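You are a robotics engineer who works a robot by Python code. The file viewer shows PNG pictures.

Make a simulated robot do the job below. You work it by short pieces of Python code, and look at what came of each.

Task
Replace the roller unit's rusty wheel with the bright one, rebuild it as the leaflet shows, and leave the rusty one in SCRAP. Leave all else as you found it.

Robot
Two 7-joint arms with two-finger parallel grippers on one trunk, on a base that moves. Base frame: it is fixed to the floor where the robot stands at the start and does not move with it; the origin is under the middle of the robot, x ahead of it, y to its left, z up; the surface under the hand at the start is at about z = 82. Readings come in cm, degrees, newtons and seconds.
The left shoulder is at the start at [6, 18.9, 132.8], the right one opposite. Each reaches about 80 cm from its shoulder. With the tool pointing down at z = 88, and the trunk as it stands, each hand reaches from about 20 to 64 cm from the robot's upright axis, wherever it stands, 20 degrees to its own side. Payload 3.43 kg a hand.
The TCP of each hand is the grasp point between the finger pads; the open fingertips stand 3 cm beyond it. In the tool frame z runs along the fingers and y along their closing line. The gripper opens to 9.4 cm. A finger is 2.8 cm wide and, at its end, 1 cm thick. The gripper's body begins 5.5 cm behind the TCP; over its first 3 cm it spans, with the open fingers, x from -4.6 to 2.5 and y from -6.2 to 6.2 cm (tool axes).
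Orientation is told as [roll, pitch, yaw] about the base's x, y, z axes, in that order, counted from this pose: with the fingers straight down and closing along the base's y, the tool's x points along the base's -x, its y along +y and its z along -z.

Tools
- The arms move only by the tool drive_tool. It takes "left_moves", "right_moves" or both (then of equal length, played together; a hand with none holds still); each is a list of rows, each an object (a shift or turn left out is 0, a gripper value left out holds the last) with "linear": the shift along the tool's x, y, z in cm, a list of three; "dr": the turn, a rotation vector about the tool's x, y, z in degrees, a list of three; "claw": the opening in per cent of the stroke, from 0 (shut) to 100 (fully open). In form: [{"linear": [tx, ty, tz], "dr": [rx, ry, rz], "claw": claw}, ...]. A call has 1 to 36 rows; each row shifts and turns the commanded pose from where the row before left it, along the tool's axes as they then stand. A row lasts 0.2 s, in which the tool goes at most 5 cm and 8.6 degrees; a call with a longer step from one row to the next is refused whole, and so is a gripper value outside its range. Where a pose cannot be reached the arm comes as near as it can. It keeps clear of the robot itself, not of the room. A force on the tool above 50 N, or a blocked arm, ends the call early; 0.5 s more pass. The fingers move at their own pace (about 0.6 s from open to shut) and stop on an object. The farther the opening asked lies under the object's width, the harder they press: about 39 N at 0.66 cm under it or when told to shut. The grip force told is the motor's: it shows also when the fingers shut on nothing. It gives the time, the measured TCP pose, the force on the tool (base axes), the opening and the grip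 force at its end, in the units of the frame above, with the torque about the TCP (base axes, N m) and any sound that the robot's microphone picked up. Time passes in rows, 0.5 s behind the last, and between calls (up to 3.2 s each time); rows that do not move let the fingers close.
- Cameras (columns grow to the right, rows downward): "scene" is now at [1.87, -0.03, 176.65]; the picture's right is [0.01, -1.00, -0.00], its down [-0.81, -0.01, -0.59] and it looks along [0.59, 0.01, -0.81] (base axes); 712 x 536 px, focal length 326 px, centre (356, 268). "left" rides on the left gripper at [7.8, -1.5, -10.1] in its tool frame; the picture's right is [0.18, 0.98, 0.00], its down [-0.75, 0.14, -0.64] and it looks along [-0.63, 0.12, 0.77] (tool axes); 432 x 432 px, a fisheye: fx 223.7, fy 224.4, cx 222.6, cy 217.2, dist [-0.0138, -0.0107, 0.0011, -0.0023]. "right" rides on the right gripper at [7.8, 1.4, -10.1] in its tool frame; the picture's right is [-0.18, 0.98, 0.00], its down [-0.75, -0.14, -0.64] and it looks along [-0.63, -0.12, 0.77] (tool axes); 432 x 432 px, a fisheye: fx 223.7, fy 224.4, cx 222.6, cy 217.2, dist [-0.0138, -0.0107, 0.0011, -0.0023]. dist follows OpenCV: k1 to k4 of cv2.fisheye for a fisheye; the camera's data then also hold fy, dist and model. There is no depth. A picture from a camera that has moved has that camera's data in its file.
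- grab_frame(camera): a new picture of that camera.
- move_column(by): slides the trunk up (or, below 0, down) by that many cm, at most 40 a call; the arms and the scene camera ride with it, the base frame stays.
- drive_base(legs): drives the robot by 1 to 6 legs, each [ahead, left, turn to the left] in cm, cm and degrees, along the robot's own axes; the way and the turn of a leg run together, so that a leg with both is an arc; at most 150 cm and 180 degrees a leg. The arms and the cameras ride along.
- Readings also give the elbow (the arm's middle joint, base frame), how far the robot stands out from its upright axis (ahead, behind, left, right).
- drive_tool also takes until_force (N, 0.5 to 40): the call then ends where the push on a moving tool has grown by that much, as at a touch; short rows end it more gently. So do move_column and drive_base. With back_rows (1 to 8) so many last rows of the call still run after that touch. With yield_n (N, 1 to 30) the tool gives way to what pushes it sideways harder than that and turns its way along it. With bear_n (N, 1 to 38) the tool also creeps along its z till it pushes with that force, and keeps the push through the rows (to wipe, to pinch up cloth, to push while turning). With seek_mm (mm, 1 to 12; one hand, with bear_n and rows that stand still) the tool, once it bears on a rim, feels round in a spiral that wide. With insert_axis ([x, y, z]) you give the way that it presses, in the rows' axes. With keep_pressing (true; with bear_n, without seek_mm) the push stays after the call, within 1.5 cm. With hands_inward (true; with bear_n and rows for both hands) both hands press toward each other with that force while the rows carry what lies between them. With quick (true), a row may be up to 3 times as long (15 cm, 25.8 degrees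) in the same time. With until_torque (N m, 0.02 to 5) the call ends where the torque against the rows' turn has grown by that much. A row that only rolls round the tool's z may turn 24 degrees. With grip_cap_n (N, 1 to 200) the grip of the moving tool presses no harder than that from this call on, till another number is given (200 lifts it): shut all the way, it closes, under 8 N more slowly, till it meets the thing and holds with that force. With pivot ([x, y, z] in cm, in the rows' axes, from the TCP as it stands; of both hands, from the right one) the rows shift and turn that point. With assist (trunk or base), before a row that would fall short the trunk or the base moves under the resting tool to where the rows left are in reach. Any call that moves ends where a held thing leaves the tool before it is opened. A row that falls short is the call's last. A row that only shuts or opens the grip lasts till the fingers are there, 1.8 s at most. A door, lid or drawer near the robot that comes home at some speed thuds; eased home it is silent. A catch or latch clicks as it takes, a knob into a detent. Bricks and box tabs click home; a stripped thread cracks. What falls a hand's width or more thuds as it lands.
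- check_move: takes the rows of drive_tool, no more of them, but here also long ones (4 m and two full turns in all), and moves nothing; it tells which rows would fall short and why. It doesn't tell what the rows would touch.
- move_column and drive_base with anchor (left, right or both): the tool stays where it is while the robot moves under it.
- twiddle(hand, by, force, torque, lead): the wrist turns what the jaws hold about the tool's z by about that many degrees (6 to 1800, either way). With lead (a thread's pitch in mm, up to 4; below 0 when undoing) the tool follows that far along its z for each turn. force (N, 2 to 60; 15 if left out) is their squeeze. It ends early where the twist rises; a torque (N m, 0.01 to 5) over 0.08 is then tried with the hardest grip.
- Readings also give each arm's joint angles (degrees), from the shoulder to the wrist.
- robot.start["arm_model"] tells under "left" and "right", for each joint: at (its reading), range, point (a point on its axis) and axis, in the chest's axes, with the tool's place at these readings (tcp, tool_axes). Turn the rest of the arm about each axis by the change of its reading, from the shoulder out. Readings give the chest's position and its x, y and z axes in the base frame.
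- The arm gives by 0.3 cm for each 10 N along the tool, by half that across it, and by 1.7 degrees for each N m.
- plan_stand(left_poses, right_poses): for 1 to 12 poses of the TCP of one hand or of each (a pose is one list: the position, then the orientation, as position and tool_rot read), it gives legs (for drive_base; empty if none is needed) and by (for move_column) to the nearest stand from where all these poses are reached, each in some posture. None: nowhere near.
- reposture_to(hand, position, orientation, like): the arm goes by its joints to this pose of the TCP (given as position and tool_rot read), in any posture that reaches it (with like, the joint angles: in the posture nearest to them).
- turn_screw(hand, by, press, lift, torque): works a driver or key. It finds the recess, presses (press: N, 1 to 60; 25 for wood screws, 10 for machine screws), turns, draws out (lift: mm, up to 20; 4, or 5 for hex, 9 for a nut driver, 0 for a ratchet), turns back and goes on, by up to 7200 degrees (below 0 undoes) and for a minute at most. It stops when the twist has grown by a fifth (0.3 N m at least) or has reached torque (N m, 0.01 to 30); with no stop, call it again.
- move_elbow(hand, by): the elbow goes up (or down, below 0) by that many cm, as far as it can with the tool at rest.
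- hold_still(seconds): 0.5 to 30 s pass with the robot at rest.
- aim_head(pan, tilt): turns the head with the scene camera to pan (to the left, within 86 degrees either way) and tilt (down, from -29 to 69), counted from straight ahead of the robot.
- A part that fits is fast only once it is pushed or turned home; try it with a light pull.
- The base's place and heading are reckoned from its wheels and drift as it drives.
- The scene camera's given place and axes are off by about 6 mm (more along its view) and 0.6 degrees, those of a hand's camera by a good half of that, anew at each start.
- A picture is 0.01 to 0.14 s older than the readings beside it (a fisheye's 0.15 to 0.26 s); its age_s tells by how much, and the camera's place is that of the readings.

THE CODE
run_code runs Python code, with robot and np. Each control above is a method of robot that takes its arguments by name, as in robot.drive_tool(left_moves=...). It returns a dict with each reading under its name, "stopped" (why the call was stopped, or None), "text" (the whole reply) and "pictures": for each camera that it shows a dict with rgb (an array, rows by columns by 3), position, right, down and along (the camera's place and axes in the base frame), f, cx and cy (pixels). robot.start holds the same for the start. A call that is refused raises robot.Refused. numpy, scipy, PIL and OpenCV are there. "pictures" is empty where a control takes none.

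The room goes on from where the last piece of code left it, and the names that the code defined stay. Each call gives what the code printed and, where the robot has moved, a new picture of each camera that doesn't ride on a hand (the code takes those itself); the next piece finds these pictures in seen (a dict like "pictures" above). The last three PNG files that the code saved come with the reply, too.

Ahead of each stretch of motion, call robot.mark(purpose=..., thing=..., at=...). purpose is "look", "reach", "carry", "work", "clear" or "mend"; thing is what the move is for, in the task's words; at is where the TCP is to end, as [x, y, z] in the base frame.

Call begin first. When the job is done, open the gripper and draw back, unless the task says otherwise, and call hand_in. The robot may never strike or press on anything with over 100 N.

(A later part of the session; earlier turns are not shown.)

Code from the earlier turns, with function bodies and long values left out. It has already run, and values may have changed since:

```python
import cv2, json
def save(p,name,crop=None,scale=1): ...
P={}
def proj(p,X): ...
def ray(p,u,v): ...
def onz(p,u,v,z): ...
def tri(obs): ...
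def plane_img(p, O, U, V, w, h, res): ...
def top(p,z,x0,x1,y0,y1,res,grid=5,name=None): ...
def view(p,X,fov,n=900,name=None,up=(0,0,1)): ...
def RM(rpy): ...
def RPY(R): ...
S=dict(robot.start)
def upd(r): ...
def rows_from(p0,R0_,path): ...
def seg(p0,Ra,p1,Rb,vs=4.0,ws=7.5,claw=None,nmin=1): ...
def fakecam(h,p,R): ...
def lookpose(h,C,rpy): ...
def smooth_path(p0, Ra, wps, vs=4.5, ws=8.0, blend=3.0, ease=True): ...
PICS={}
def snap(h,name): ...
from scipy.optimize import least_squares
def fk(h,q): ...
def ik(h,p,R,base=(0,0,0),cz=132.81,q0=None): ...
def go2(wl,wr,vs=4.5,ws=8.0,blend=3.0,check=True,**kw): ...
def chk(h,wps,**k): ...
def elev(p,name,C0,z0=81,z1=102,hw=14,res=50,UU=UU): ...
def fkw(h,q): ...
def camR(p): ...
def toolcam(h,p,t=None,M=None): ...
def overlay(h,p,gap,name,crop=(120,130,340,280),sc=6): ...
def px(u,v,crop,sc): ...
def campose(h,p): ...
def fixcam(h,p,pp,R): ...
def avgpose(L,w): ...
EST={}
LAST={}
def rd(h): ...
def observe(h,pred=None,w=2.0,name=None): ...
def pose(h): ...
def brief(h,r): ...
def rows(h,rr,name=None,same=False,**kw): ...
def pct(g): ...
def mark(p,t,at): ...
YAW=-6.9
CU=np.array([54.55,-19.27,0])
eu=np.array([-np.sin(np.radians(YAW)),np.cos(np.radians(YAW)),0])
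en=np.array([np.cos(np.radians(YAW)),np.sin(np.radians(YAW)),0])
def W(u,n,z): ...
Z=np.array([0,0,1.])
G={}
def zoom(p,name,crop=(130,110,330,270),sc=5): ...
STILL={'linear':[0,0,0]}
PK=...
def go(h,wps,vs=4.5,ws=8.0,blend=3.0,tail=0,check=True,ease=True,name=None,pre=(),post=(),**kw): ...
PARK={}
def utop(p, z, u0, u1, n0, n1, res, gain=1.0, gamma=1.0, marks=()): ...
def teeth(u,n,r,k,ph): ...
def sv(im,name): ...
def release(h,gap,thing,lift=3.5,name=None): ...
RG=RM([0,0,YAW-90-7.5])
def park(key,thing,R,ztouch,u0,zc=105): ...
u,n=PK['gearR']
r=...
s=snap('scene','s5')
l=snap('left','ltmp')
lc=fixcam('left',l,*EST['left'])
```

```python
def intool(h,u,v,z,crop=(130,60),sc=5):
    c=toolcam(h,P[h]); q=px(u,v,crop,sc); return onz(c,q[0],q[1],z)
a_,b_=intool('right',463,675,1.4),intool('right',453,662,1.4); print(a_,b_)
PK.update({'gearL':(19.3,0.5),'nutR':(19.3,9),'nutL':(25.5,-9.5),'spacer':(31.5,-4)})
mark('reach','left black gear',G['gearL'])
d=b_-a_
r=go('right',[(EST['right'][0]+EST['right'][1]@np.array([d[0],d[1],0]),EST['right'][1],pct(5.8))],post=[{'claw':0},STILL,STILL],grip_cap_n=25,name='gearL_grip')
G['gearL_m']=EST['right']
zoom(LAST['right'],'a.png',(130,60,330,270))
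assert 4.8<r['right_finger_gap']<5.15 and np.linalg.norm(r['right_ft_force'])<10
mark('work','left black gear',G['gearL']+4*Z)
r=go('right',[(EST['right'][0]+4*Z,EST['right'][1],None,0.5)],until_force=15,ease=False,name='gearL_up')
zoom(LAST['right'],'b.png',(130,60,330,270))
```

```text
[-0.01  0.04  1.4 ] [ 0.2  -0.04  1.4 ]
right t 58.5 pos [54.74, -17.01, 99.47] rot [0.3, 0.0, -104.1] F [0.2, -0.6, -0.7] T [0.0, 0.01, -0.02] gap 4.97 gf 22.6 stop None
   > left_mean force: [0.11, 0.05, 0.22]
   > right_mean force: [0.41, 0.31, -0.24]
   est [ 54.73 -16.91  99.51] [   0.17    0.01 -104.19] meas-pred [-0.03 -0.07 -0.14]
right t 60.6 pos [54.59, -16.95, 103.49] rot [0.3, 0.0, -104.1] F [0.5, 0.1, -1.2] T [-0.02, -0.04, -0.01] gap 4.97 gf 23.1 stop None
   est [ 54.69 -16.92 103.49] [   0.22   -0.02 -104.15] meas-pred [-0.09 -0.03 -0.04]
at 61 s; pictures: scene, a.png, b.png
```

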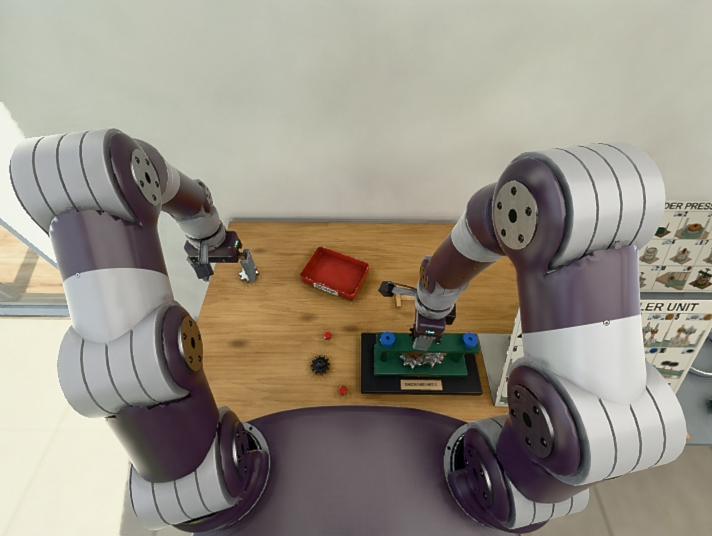

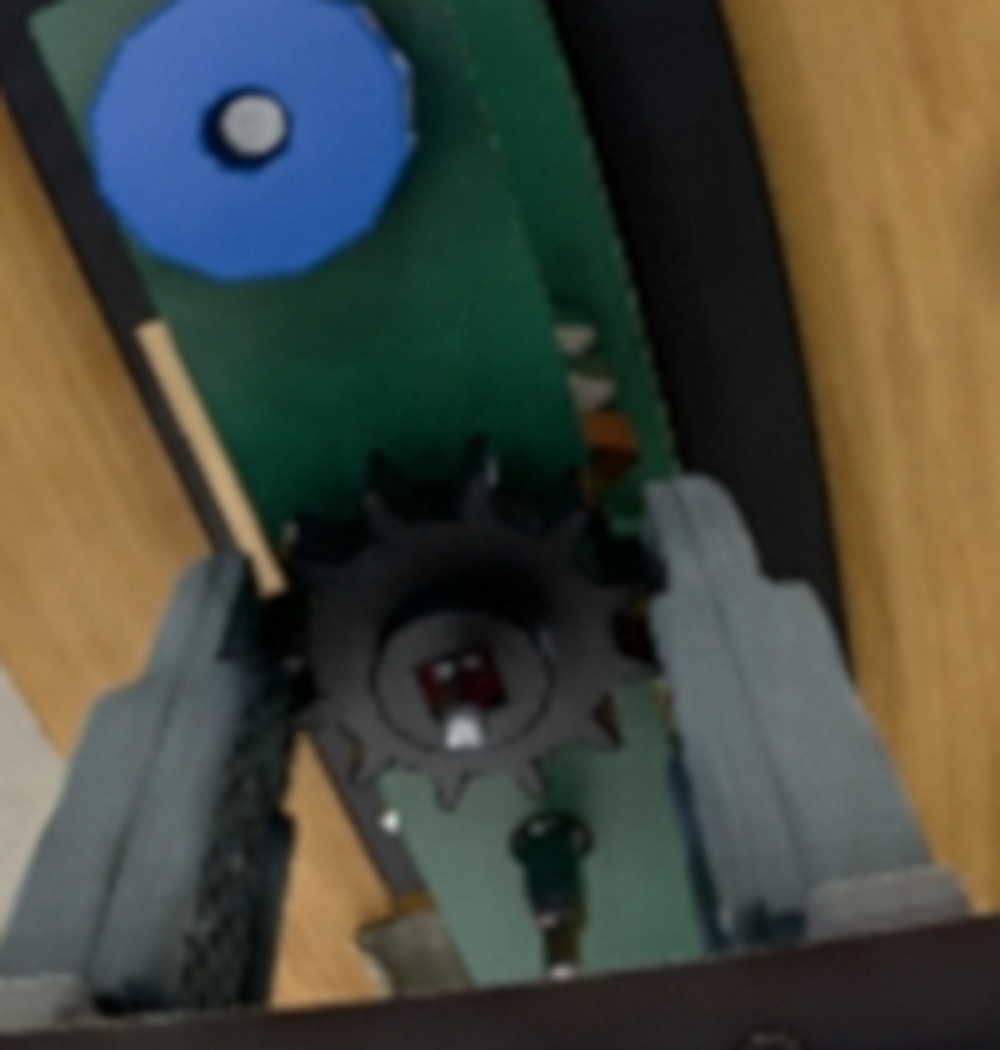

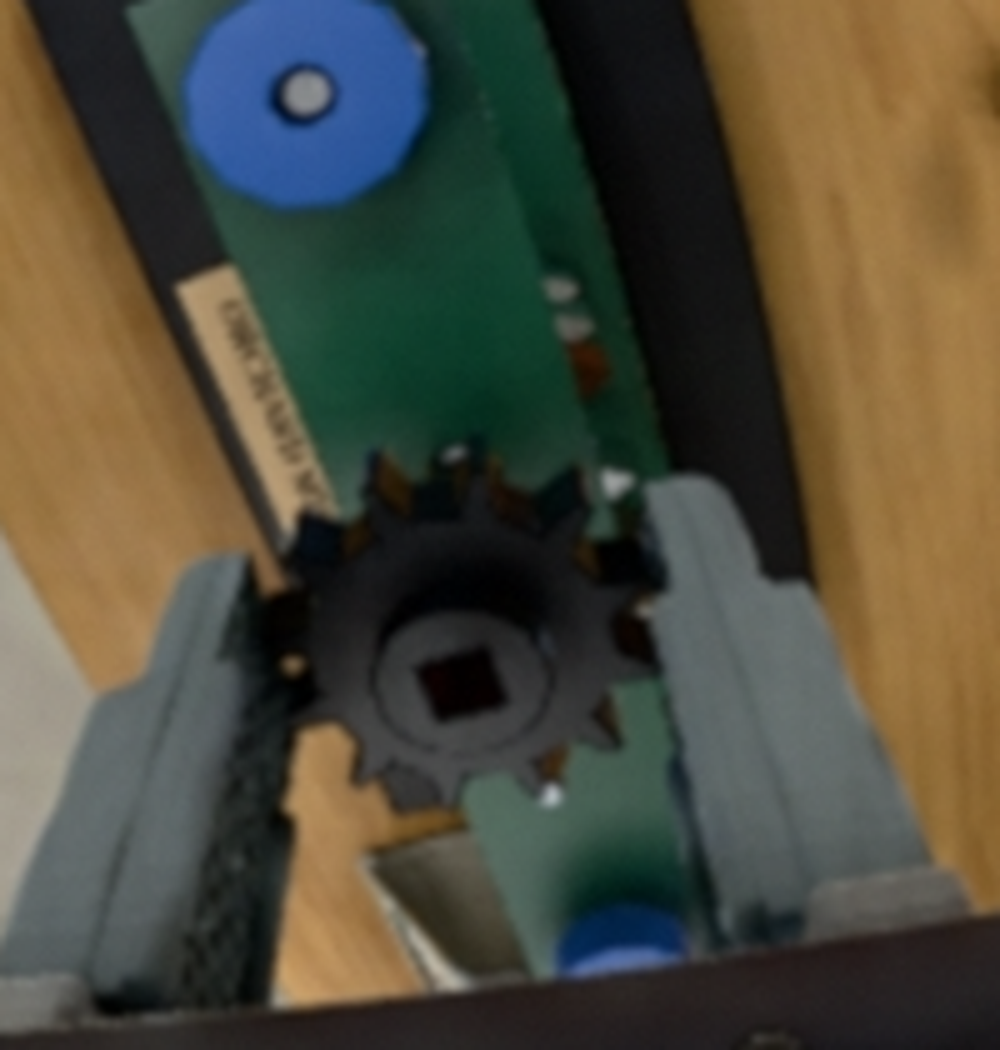

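```python
r=park('gearL','left black gear',RG,85.05,2.27)
assert r['stopped']
release('right',6.4,'left black gear',name='gearL_left')
zoom(LAST['right'],'a.png',(130,60,330,270))
def blue_fit(p,u0,z):
    res=60; im=plane_img(p,W(u0+2.5,2.5,z),-eu,-en,5,5,res).astype(float)
    b=im[...,2]-0.5*(im[...,0]+im[...,1])
    m=((b>0.6*np.percentile(b,85))).astype(np.uint8)
    cs,_=cv2.findContours(m,cv2.RETR_EXTERNAL,cv2.CHAIN_APPROX_NONE); c=max(cs,key=cv2.contourArea)[:,0,:].astype(float)
    uu=u0+2.5-c[:,0]/res; nn=2.5-c[:,1]/res
    def f(x):
        a=np.arctan2(uu-x[0],nn-x[1]); rr=np.hypot(uu-x[0],nn-x[1])
        d=(a-x[3]+np.pi/12)%(np.pi/6)-np.pi/12
        return rr-x[2]/np.cos(d)
    best=min((least_squares(f,[uu.mean(),nn.mean(),1.55,ph],loss='soft_l1',f_scale=0.02) for ph in np.radians([0,10,20])),key=lambda s:s.cost)
    x=best.x; return np.round([x[0],x[1],x[2],(np.degrees(x[3])+15)%30-15,np.std(best.fun)],3)
for k in ('r107','capL_pre','capL_up','gearL_pre','gearL_grip','gearL_up'): print(k,blue_fit(PICS[k],9.15,98.15))
for k in ('r117','r107','capR_pre','gearR_up'): print(k,blue_fit(PICS[k],-9.15,98.15))
sv(utop(PICS['gearL_grip'],98.15,6,12,-3,3,100),'b.png'); sv(np.hstack([utop(PICS[k],98.15,-12,-6,-3,3,100) for k in('r107','gearR_up')]),'c.png')
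```

```text
right t 63.0 pos [57.5, -0.24, 85.87] rot [-0.3, 0.3, -104.6] F [0.1, -1.0, -2.1] T [-0.01, 0.0, 0.0] gap 4.97 gf 23.6 stop None
   est [57.43 -0.22 85.79] [  -0.15    0.16 -104.5 ] meas-pred [ 0.12 -0.1   0.08]
right t 64.7 pos [57.44, -0.19, 85.05] rot [0.0, 0.2, -104.6] F [1.2, -0.8, -0.8] T [-0.02, -0.08, -0.01] gap 4.97 gf 23.1 stop stopped in row 6 (right hand): the force on the tool changed by as much as was asked; the commanded pose now lies on the row's line, as far along as the tool got
   > stopped in row 6 (right hand): the force on the tool changed by as much as was asked; the commanded pose now lies on the row's line, as far along as the tool got
   est [57.43 -0.13 85.03] [  -0.03    0.21 -104.57] meas-pred None
right t 66.0 pos [57.27, -0.13, 88.65] rot [0.0, 0.2, -104.6] F [-0.2, 0.4, -0.6] T [-0.03, 0.01, 0.02] gap 6.39 gf 0.0 stop None
   est [57.35 -0.12 88.57] [  -0.02    0.23 -104.57] meas-pred [-0.16  0.02  0.08]
r107 [  9.1    0.02   1.57 -14.67   0.02]
capL_pre [ 9.14 -0.01  1.55 14.83  0.01]
capL_up [  9.12  -0.06   1.57 -14.9    0.01]
gearL_pre [ 9.19 -0.04  1.55 14.5   0.01]
gearL_grip [  9.17  -0.05   1.56 -14.82   0.01]
gearL_up [ 9.16 -0.05  1.55 14.94  0.01]
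r117 [ -9.09  -0.08   1.59 -14.48   0.05]
r107 [-8.93 -0.01  1.62 13.48  0.12]
capR_pre [-8.6   0.09  1.66 -1.04  0.15]
gearR_up [ -8.98  -0.09   1.62 -13.5    0.18]
at 66 s; pictures: scene, a.png, b.png, c.png
```

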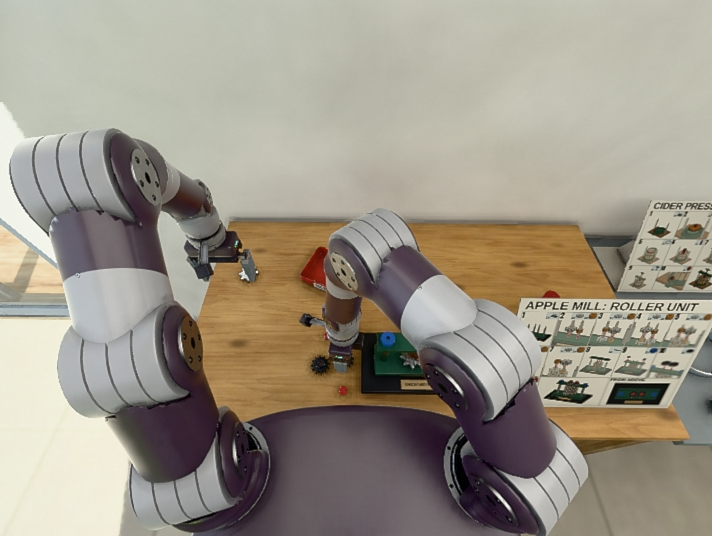

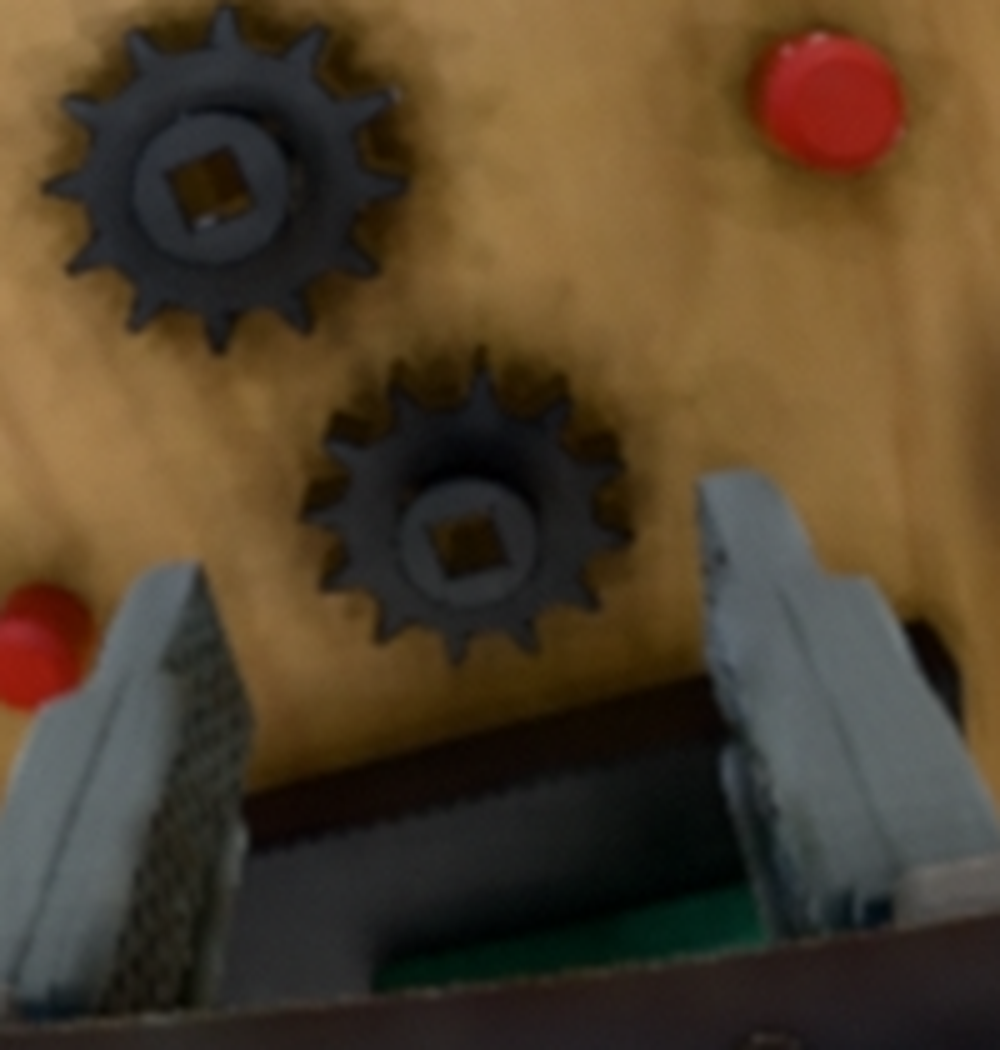

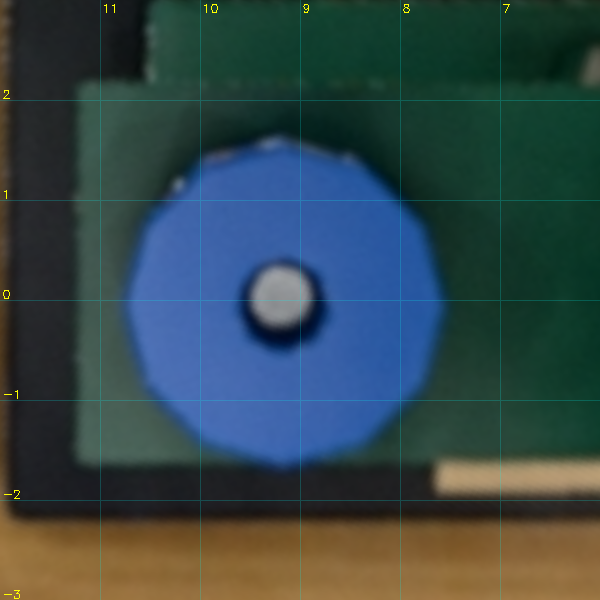

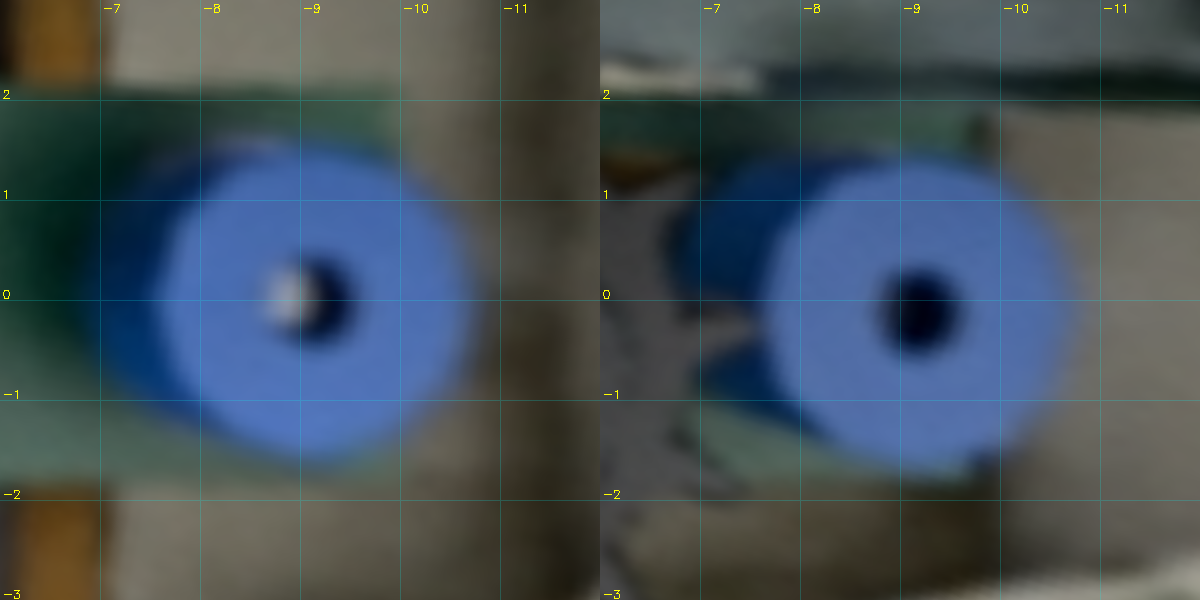

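```python
RN=RM([0,0,YAW-90+15])
G['nutL']=W(9.15,-0.03,99.9)
u,n=PK['gearL']
mark('reach','left blue knob',G['nutL'])
r=go('right',[(W(u-0.5,n,98),RM([0,0,-97]),pct(5.0)),(W(15,0,103.3),RM([0,0,-88])),(W(9.15,0,103.5),RN),(G['nutL'],RN,None,1.8)],blend=2.5,name='nutL_pre')
zoom(LAST['right'],'a.png',(130,60,330,270)); sv(utop(LAST['right'],98.15,6,12,-3,3,100),'b.png')
```

```text
right t 68.0 pos [55.62, -10.16, 99.89] rot [-0.1, -0.2, -82.0] F [-1.0, 0.3, 0.1] T [0.0, 0.01, -0.02] gap 4.96 gf 0.2 stop None
   est [ 55.64 -10.15  99.87] [ -0.03  -0.11 -81.91] meas-pred [ 0.04  0.06 -0.06]
at 68 s; pictures: scene, a.png, b.png
```

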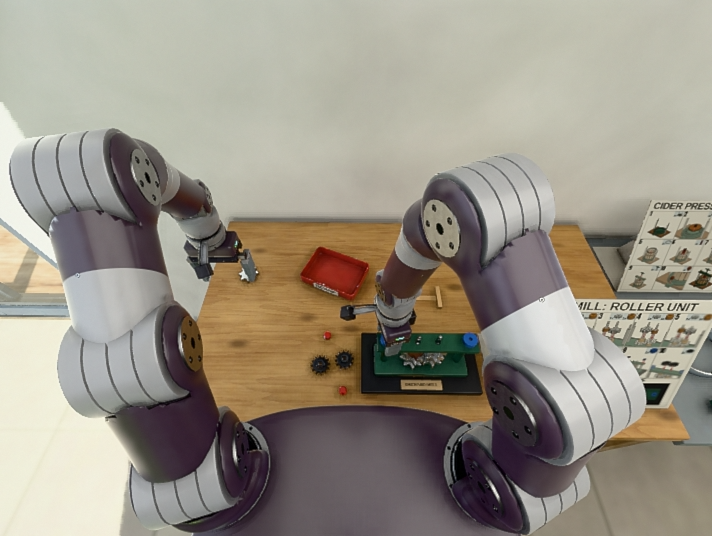

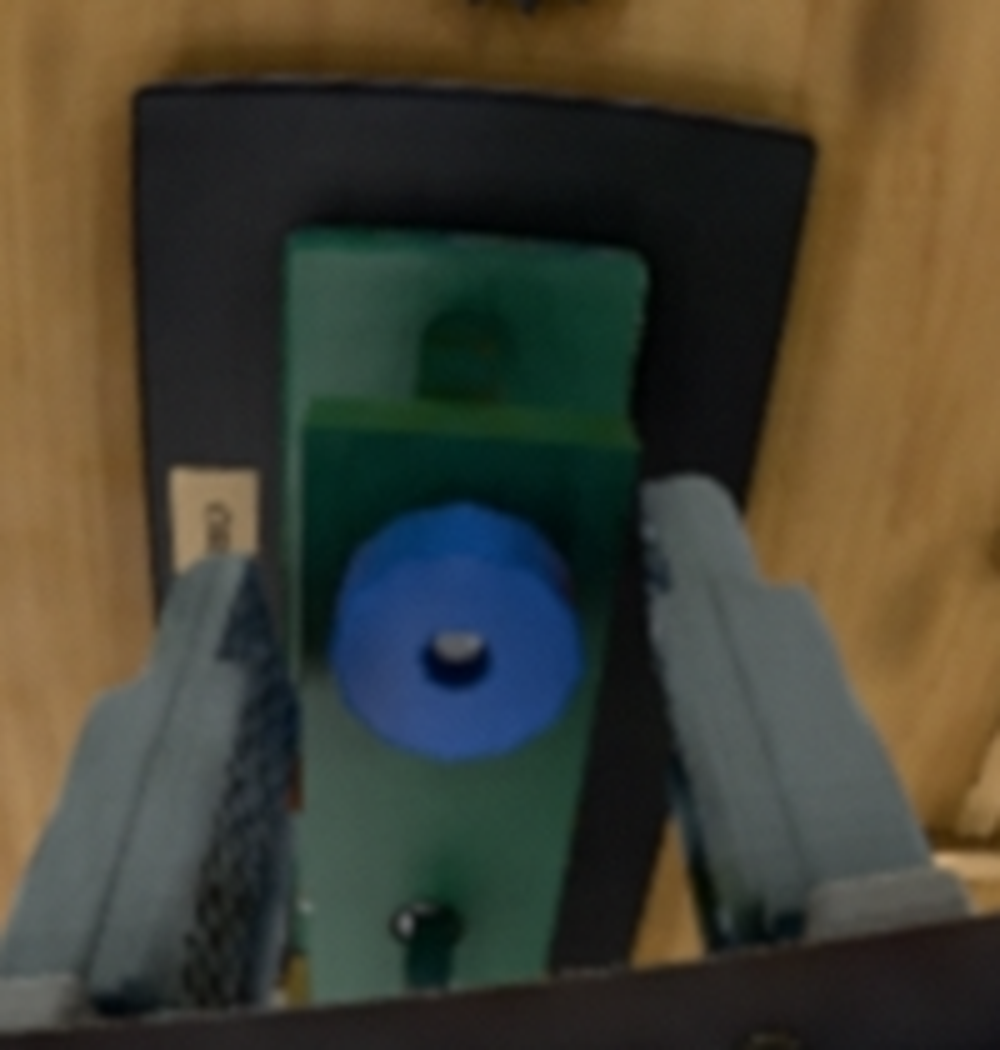

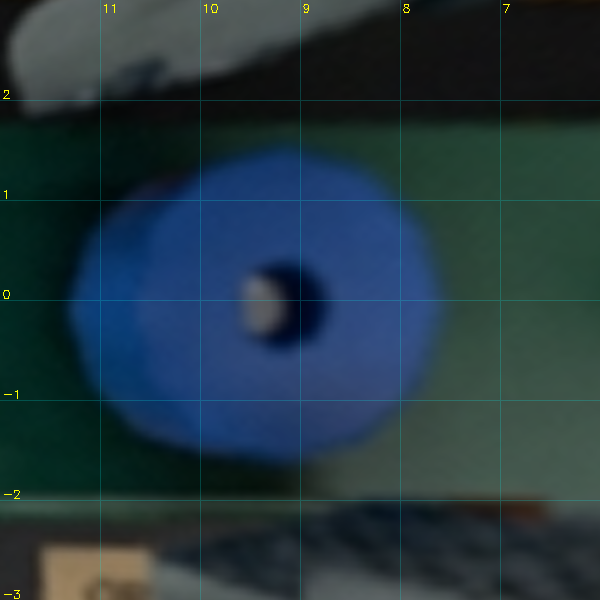

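```python
r=rows('right',[{'claw':0},STILL,STILL],grip_cap_n=30,name='nutL_grip',same=True)
G['nutL_m']=EST['right']
zoom(LAST['right'],'a.png',(130,60,330,270))
assert 2.8<r['right_finger_gap']<3.3 and np.linalg.norm(r['right_ft_force'])<10
mark('work','left blue knob',G['nutL']+2.5*Z)
r=go('right',[(EST['right'][0]+2.5*Z,EST['right'][1],None,0.3)],until_force=15,ease=False,name='nutL_up')
zoom(LAST['right'],'b.png',(130,60,330,270))
```

```text
right t 69.6 pos [55.51, -10.12, 99.97] rot [-0.2, -0.3, -81.9] F [-1.4, 1.6, 0.1] T [0.06, -0.07, 0.02] gap 2.98 gf 26.4 stop None
   > left_mean force: [-0.03, -0.15, 0.21]
   > right_mean force: [-0.27, 0.86, 0.09]
   est [ 55.59 -10.11  99.88] [ -0.12  -0.21 -81.92] meas-pred [-0.11  0.08  0.02]
right t 70.8 pos [55.52, -10.12, 99.99] rot [-0.6, -0.3, -81.9] F [0.2, 0.3, -0.5] T [0.06, 0.05, 0.08] gap 2.97 gf 26.4 stop stopped in row 4 (right hand): the force on the tool changed by as much as was asked; the commanded pose now lies on the row's line, as far along as the tool got
   > stopped in row 4 (right hand): the force on the tool changed by as much as was asked; the commanded pose now lies on the row's line, as far along as the tool got
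   est [ 55.52 -10.08  99.98] [ -0.54  -0.28 -81.82] meas-pred None
at 71 s; pictures: scene, a.png, b.png
```

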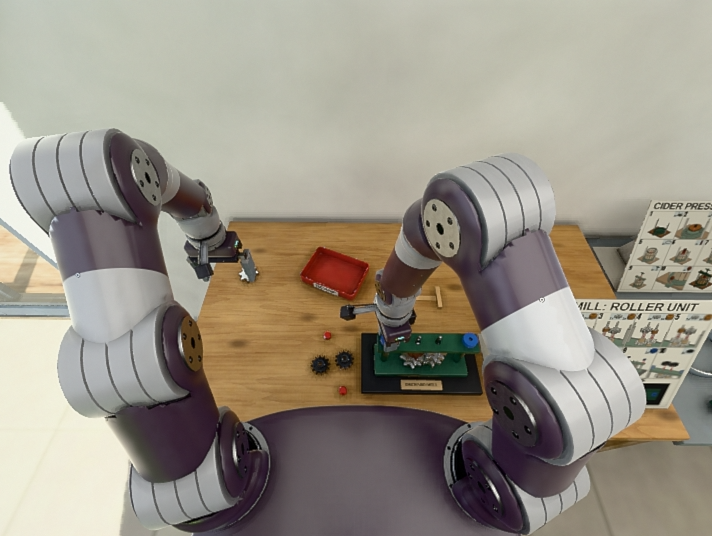

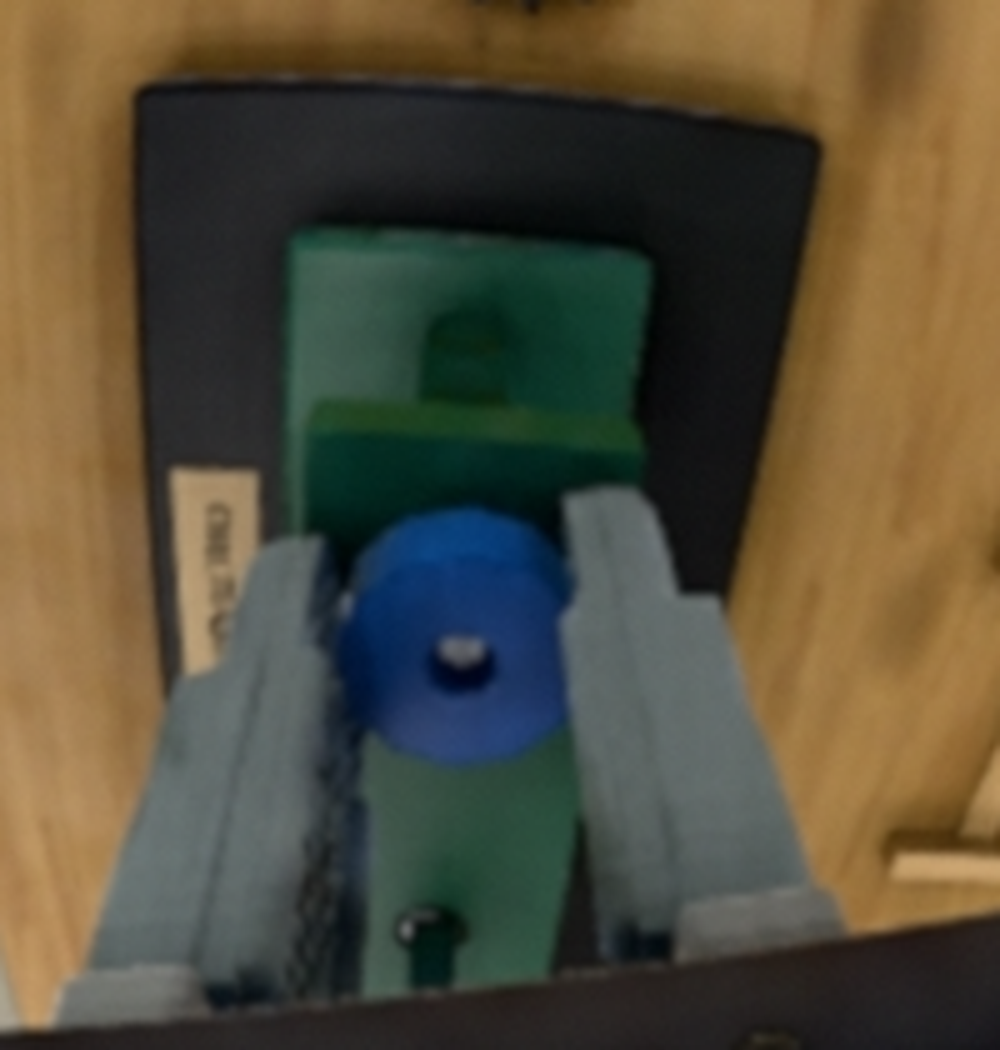

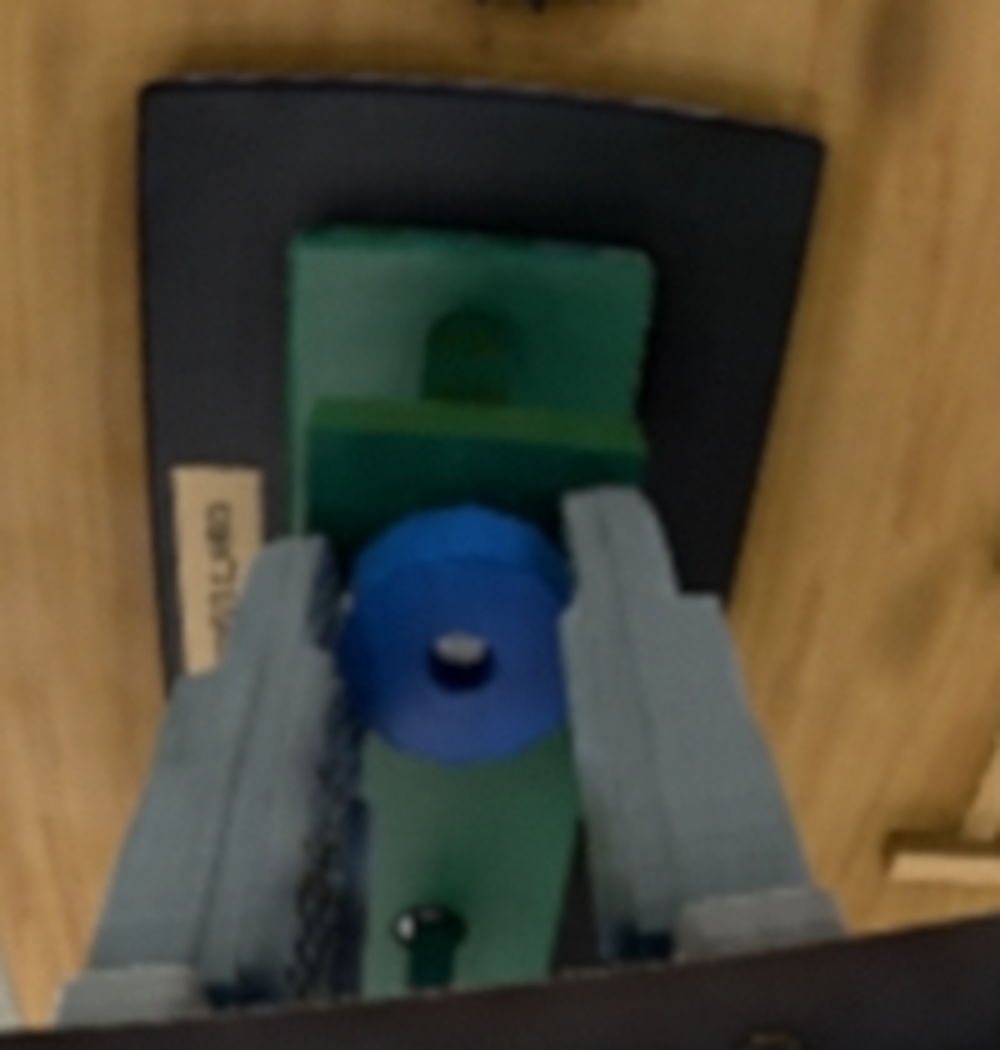

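```python
mark('work','left blue nut',EST['right'][0])
print(S['right_joint angles'])
r=upd(robot.twiddle(hand='right',by=-360,force=25,torque=0.8,lead=-1.5)); print(r['text'])
observe('right',name='nutL_t1')
zoom(LAST['right'],'a.png',(130,60,330,270))
```

```text
[-24.6, 17.5, 30.3, 117.9, -0.6, 14.6, 100.9]
t: 92.9
left_position: [71.98, 24.66, 106.86]
left_tool_rot: [-0.1, 0.1, -6.1]
left_ft_force: [-0.2, -1.4, 0.7]
left_mean force: [0.08, 0.03, -0.25]
left_torque: [0.02, 0.0, -0.03]
left_finger_gap: 9.42
left_gripper_force: 0.0
left_joint angles: [15.0, 29.6, 9.5, 102.5, -0.1, 38.5, -14.9]
left_elbow: [52.18, 21.59, 146.83]
right_position: [55.58, -10.13, 100.04]
right_tool_rot: [-0.4, 0.1, 97.8]
right_ft_force: [-0.2, -0.4, -0.3]
right_mean force: [-0.16, 0.34, -0.16]
right_torque: [-0.01, -0.01, 0.02]
right_finger_gap: 4.59
right_gripper_force: 0.0
right_joint angles: [-24.6, 16.0, 31.7, 117.8, -0.9, 14.0, -78.4]
right_elbow: [45.76, -13.48, 146.12]
trunk travel left (down, up): [-79.8, 19.2]
robot x, y, heading: [24.09, 0.09, -6.1]
stands out: [49.9, 25.5, 35.5, 27.5]
chest position: [24.34, 0.2, 122.58]
chest axes: [[0.9944, -0.1055, -0.0015], [0.1055, 0.9944, -0.0007], [0.0016, 0.0005, 1.0]]
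head pan, tilt: [0.5, 54.0]
fingers rolled: -360.0
strokes: 3
   est [ 55.57 -10.08 100.13] [-0.36  0.1  97.85] meas-pred None
at 93 s; pictures: scene, a.png
```

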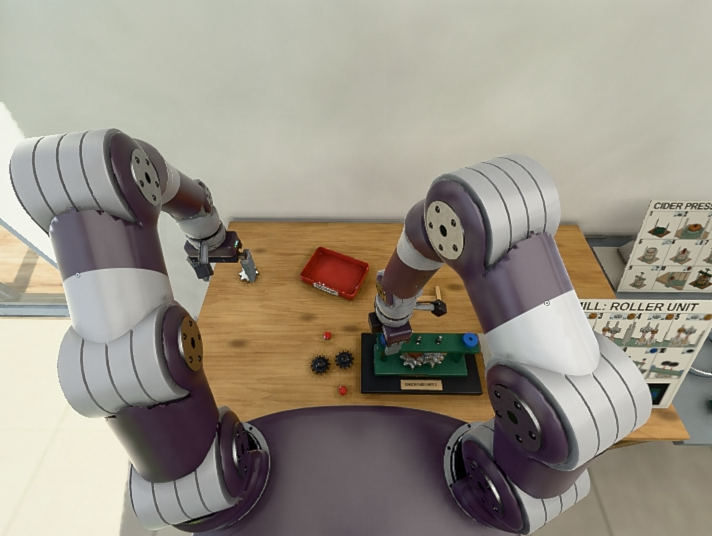

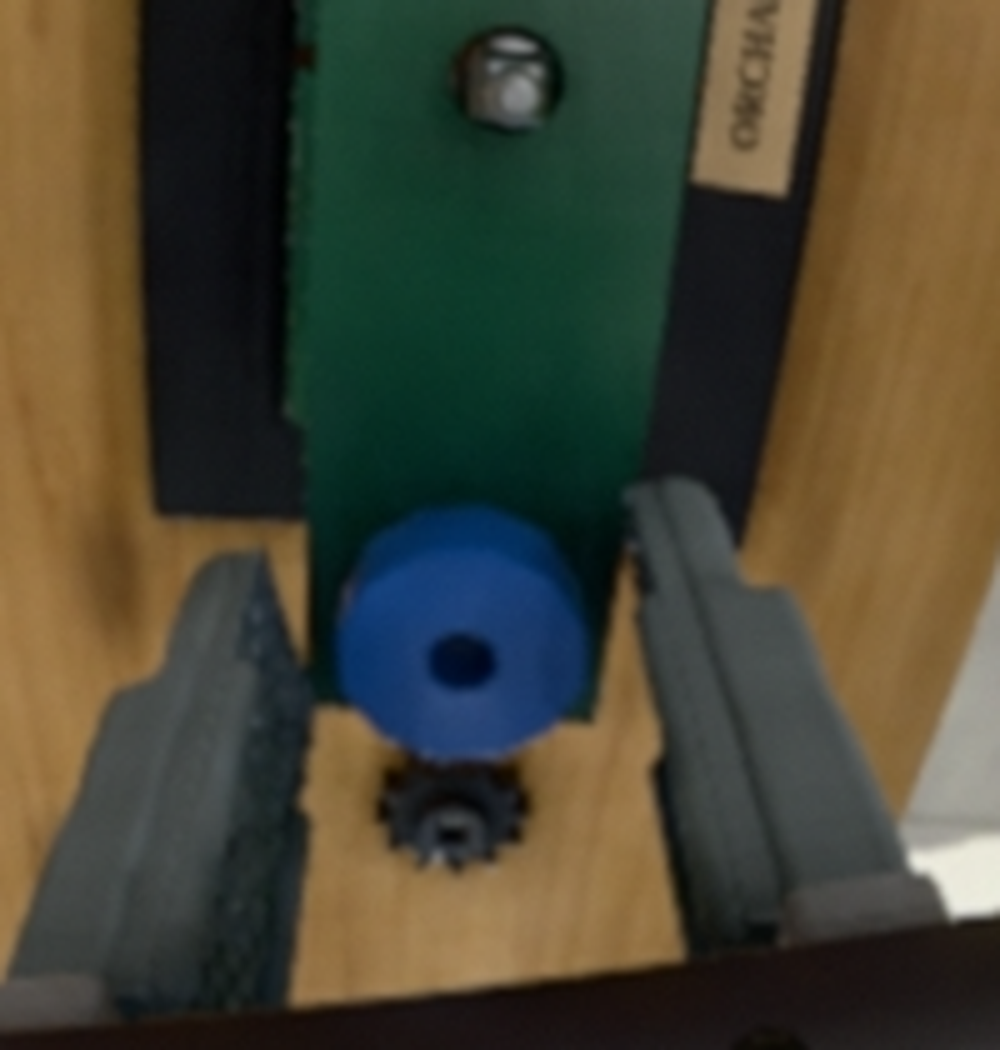

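```python
r=upd(robot.twiddle(hand='right',by=-1440,force=25,torque=0.8,lead=-1.5)); brief('right',r); print(r['right_joint angles'])
observe('right',name='nutL_t2')
zoom(LAST['right'],'a.png',(130,60,330,270))
```

```text
right t 161.3 pos [55.52, -10.08, 100.65] rot [-0.3, 0.2, 168.5] F [0.1, 0.4, 0.2] T [0.02, 0.01, 0.0] gap 4.47 gf 0.0 stop None
   > left_mean force: [-0.05, 0.14, 0.04]
   > right_mean force: [-0.09, -0.36, -0.28]
   > fingers rolled: -970.0
   > strokes: 6
[-24.6, 13.5, 34.4, 116.2, 0.2, 15.5, -150.2]
   est [ 55.49  -9.99 100.61] [ -0.23   0.21 168.56] meas-pred None
at 161 s; pictures: scene, a.png
```

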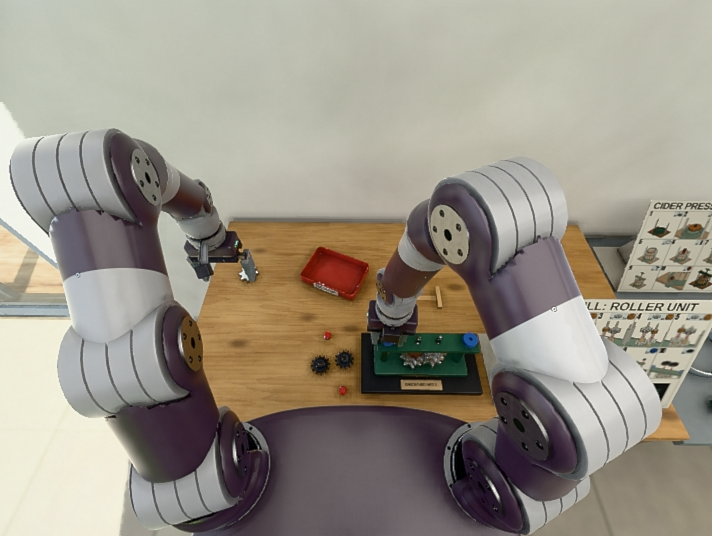

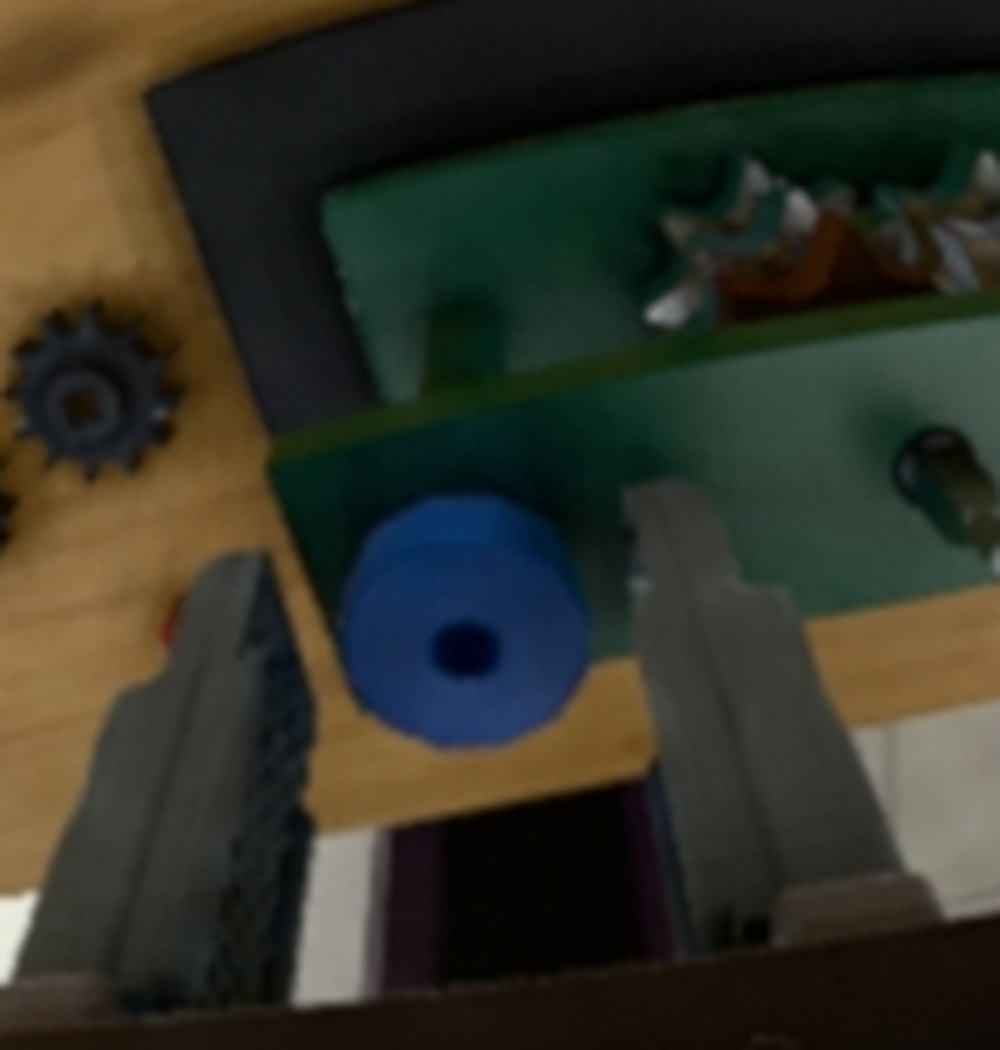

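```python
def height_on_axis(p,uv,A):
    d=ray(p,*uv); o=p['position']; t=((A-o)[:2]@d[:2])/(d[:2]@d[:2]); X=o+t*d; return X[2],(X-A)[:2]
A=W(9.15,-0.05,0)
for k,uv in (('nutL_pre',(457,657)),('nutL_grip',(461,662)),('nutL_t1',(462,661)),('nutL_t2',(466,650))):
    print(k,height_on_axis(PICS[k],px(*uv,(130,60),5),A),PICS[k]['tool'][0])
sv(utop(PICS['nutL_t2'],96.3,0,13,-4,4,80),'a.png')
sv(utop(PICS['nutL_t2'],98.6,6,12,-3,3,100),'b.png')
s=snap('scene','s6'); 
save(PICS['s4'],'c.png',(470,280,560,410),8)
```

```text
nutL_pre (np.float64(98.04181390037657), array([ 0.01, -0.  ])) [ 55.64 -10.15  99.87]
nutL_grip (np.float64(98.11319955143904), array([-0.,  0.])) [ 55.59 -10.11  99.88]
nutL_t1 (np.float64(98.56846526923172), array([-0.05,  0.  ])) [ 55.57 -10.08 100.13]
nutL_t2 (np.float64(98.91777307864758), array([0.03, 0.06])) [ 55.49  -9.99 100.61]
at 161 s; pictures: a.png, b.png, c.png
```

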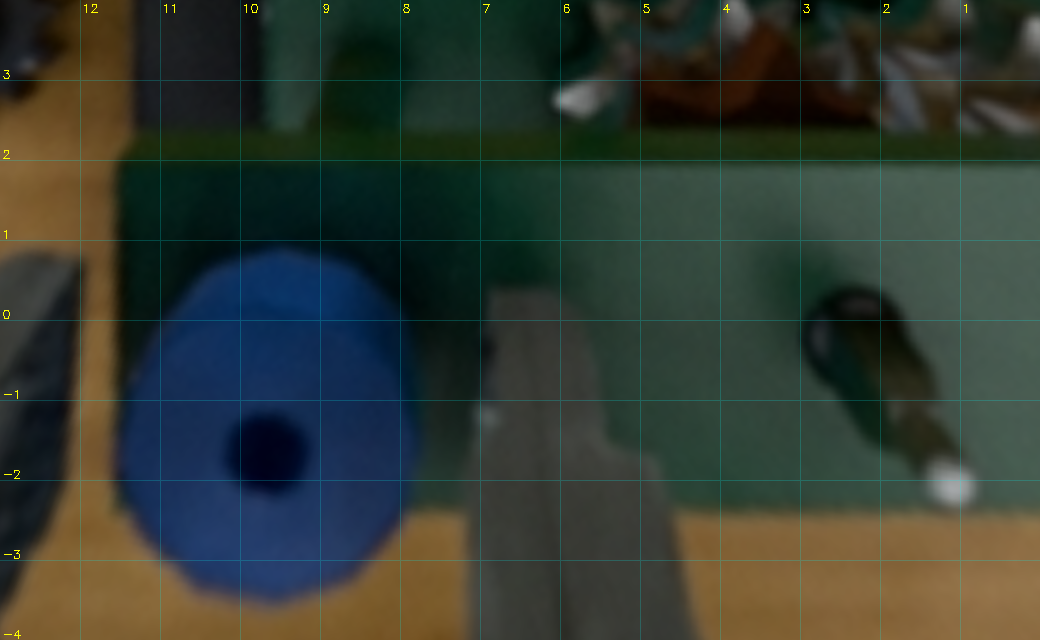

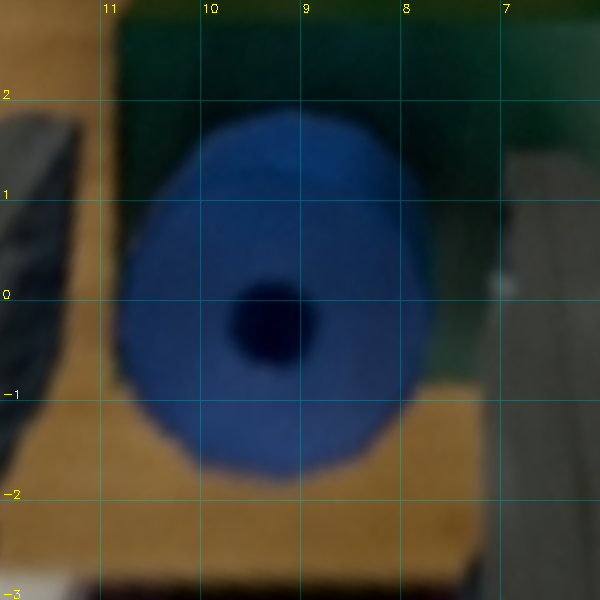

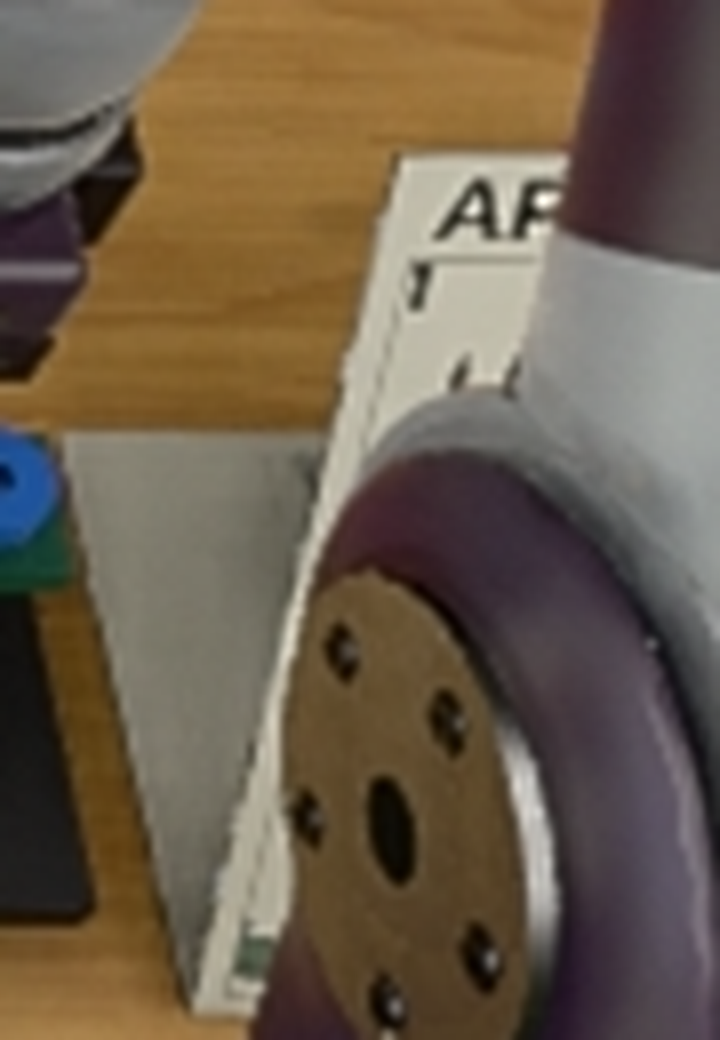

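```python
def UN(X): d=np.asarray(X)-CU; return np.array([d@eu,d@en,X[2]])
s4=PICS['s4']
print('BL',UN(onz(PICS['r107'],185,208.5,82)),UN(onz(PICS['r117'],186,174.5,82)),UN(onz(s4,494.0,406.6,82)))
print('foot rear',UN(onz(s4,477.5,333.7,82.2)),UN(onz(PICS['r117'],263,162,82.2)))
print('black FR',UN(onz(s4,481.1,393.3,83.2)),UN(onz(PICS['r117'],192,162,83.2)),UN(onz(PICS['r107'],185,187,83.2)))
print('nutR',UN(onz(s4,469.2,339.3,98.1)))
for z in(106,107,108): print('top',UN(onz(s4,519.3,298.9,z)))
X=[PICS['s2']]
print('old frame: TL',[UN(onz(PICS['s2'],495,251.3,z)) for z in(106,107,108)],'BL',UN(onz(PICS['s2'],472.3,342.7,82)),'nutR',UN(onz(PICS['s2'],454.7,283.2,98.1)))
view(s,[55.5,-10,108],22,900,'a.png');
```

```text
BL [-20.26  -9.78  82.  ] [-18.02 -10.39  82.  ] [-17.72 -10.48  82.  ]
foot rear [-17.35   8.73  82.2 ] [-17.54   7.31  82.2 ]
black FR [-14.75  -7.71  83.2 ] [-14.63  -8.    83.2 ] [-14.7   -8.11  83.2 ]
nutR [-9.   -0.07 98.1 ]
top [-18.64   6.01 106.  ]
top [-18.07   5.4  107.  ]
top [-17.51   4.8  108.  ]
old frame: TL [array([-18.17,   6.72, 106.  ]), array([-17.73,   5.85, 107.  ]), array([-17.3 ,   4.98, 108.  ])] BL [-17.47 -10.22  82.  ] nutR [-8.74  0.04 98.1 ]
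at 161 s; pictures: a.png
```

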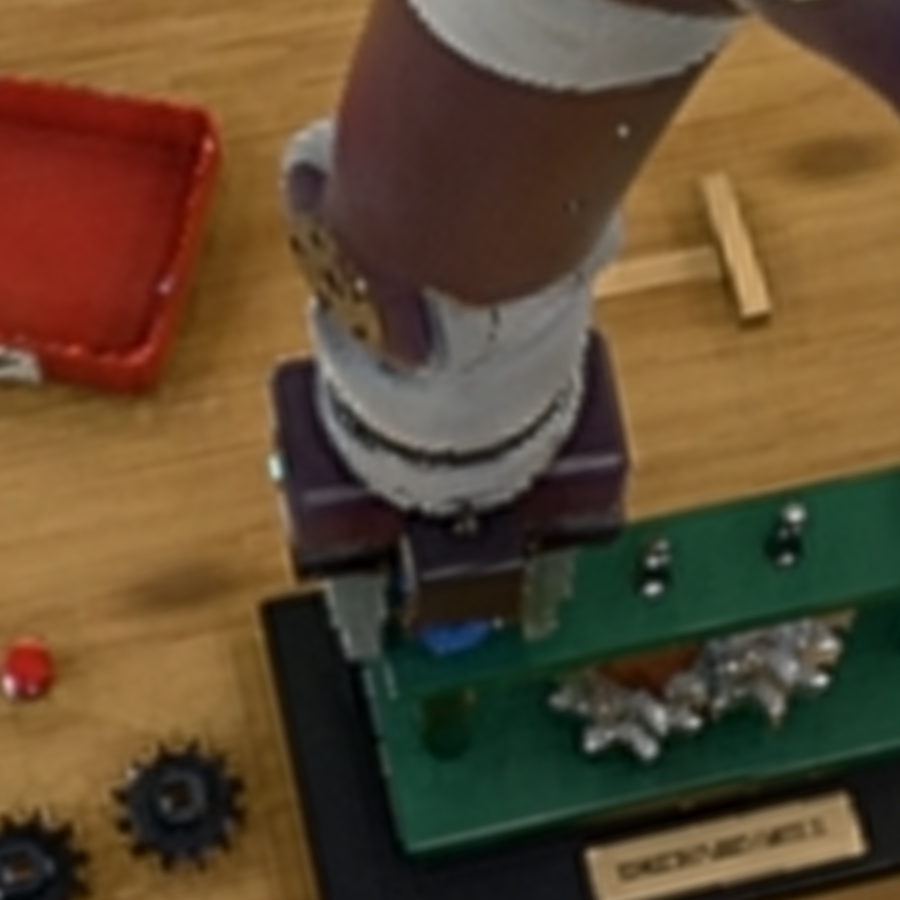

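```python
def roll_rows(deg,dz=0.0,step=23.5,claw=None):
    n=int(np.ceil(abs(deg)/step+1)); w=np.ones(n); w[0]=w[-1]=0.5; w/=w.sum()
    return [dict({'linear':[0,0,float(dz*k)],'dr':[0,0,float(deg*k)]},**({} if claw is None else {'claw':claw})) for k in w]
rr=roll_rows(300,0.1)+[{'claw':0}]+roll_rows(-300,-0.27)+[STILL,STILL,STILL]
print(len(rr),robot.check_move(right_moves=rr)['text'])
mark('work','left blue nut',EST['right'][0]+0.17*Z)
r=rows('right',rr,grip_cap_n=25,name='nutL_s1'); print(r['right_joint angles'])
zoom(LAST['right'],'a.png',(130,60,330,270))
```

```text
32 every row is in reach
right t 168.6 pos [55.4, -10.12, 100.5] rot [-0.3, 0.6, 168.5] F [0.8, -2.1, 1.0] T [-0.03, 0.01, 0.0] gap 3.05 gf 22.7 stop None
   > left_mean force: [0.18, 0.34, 0.01]
   > right_mean force: [0.12, -0.48, -0.29]
   est [ 55.44 -10.04 100.61] [ -0.3    0.62 168.52] meas-pred None
[-24.7, 12.4, 35.6, 115.8, -0.1, 15.6, -149.9]
at 169 s; pictures: scene, a.png
```

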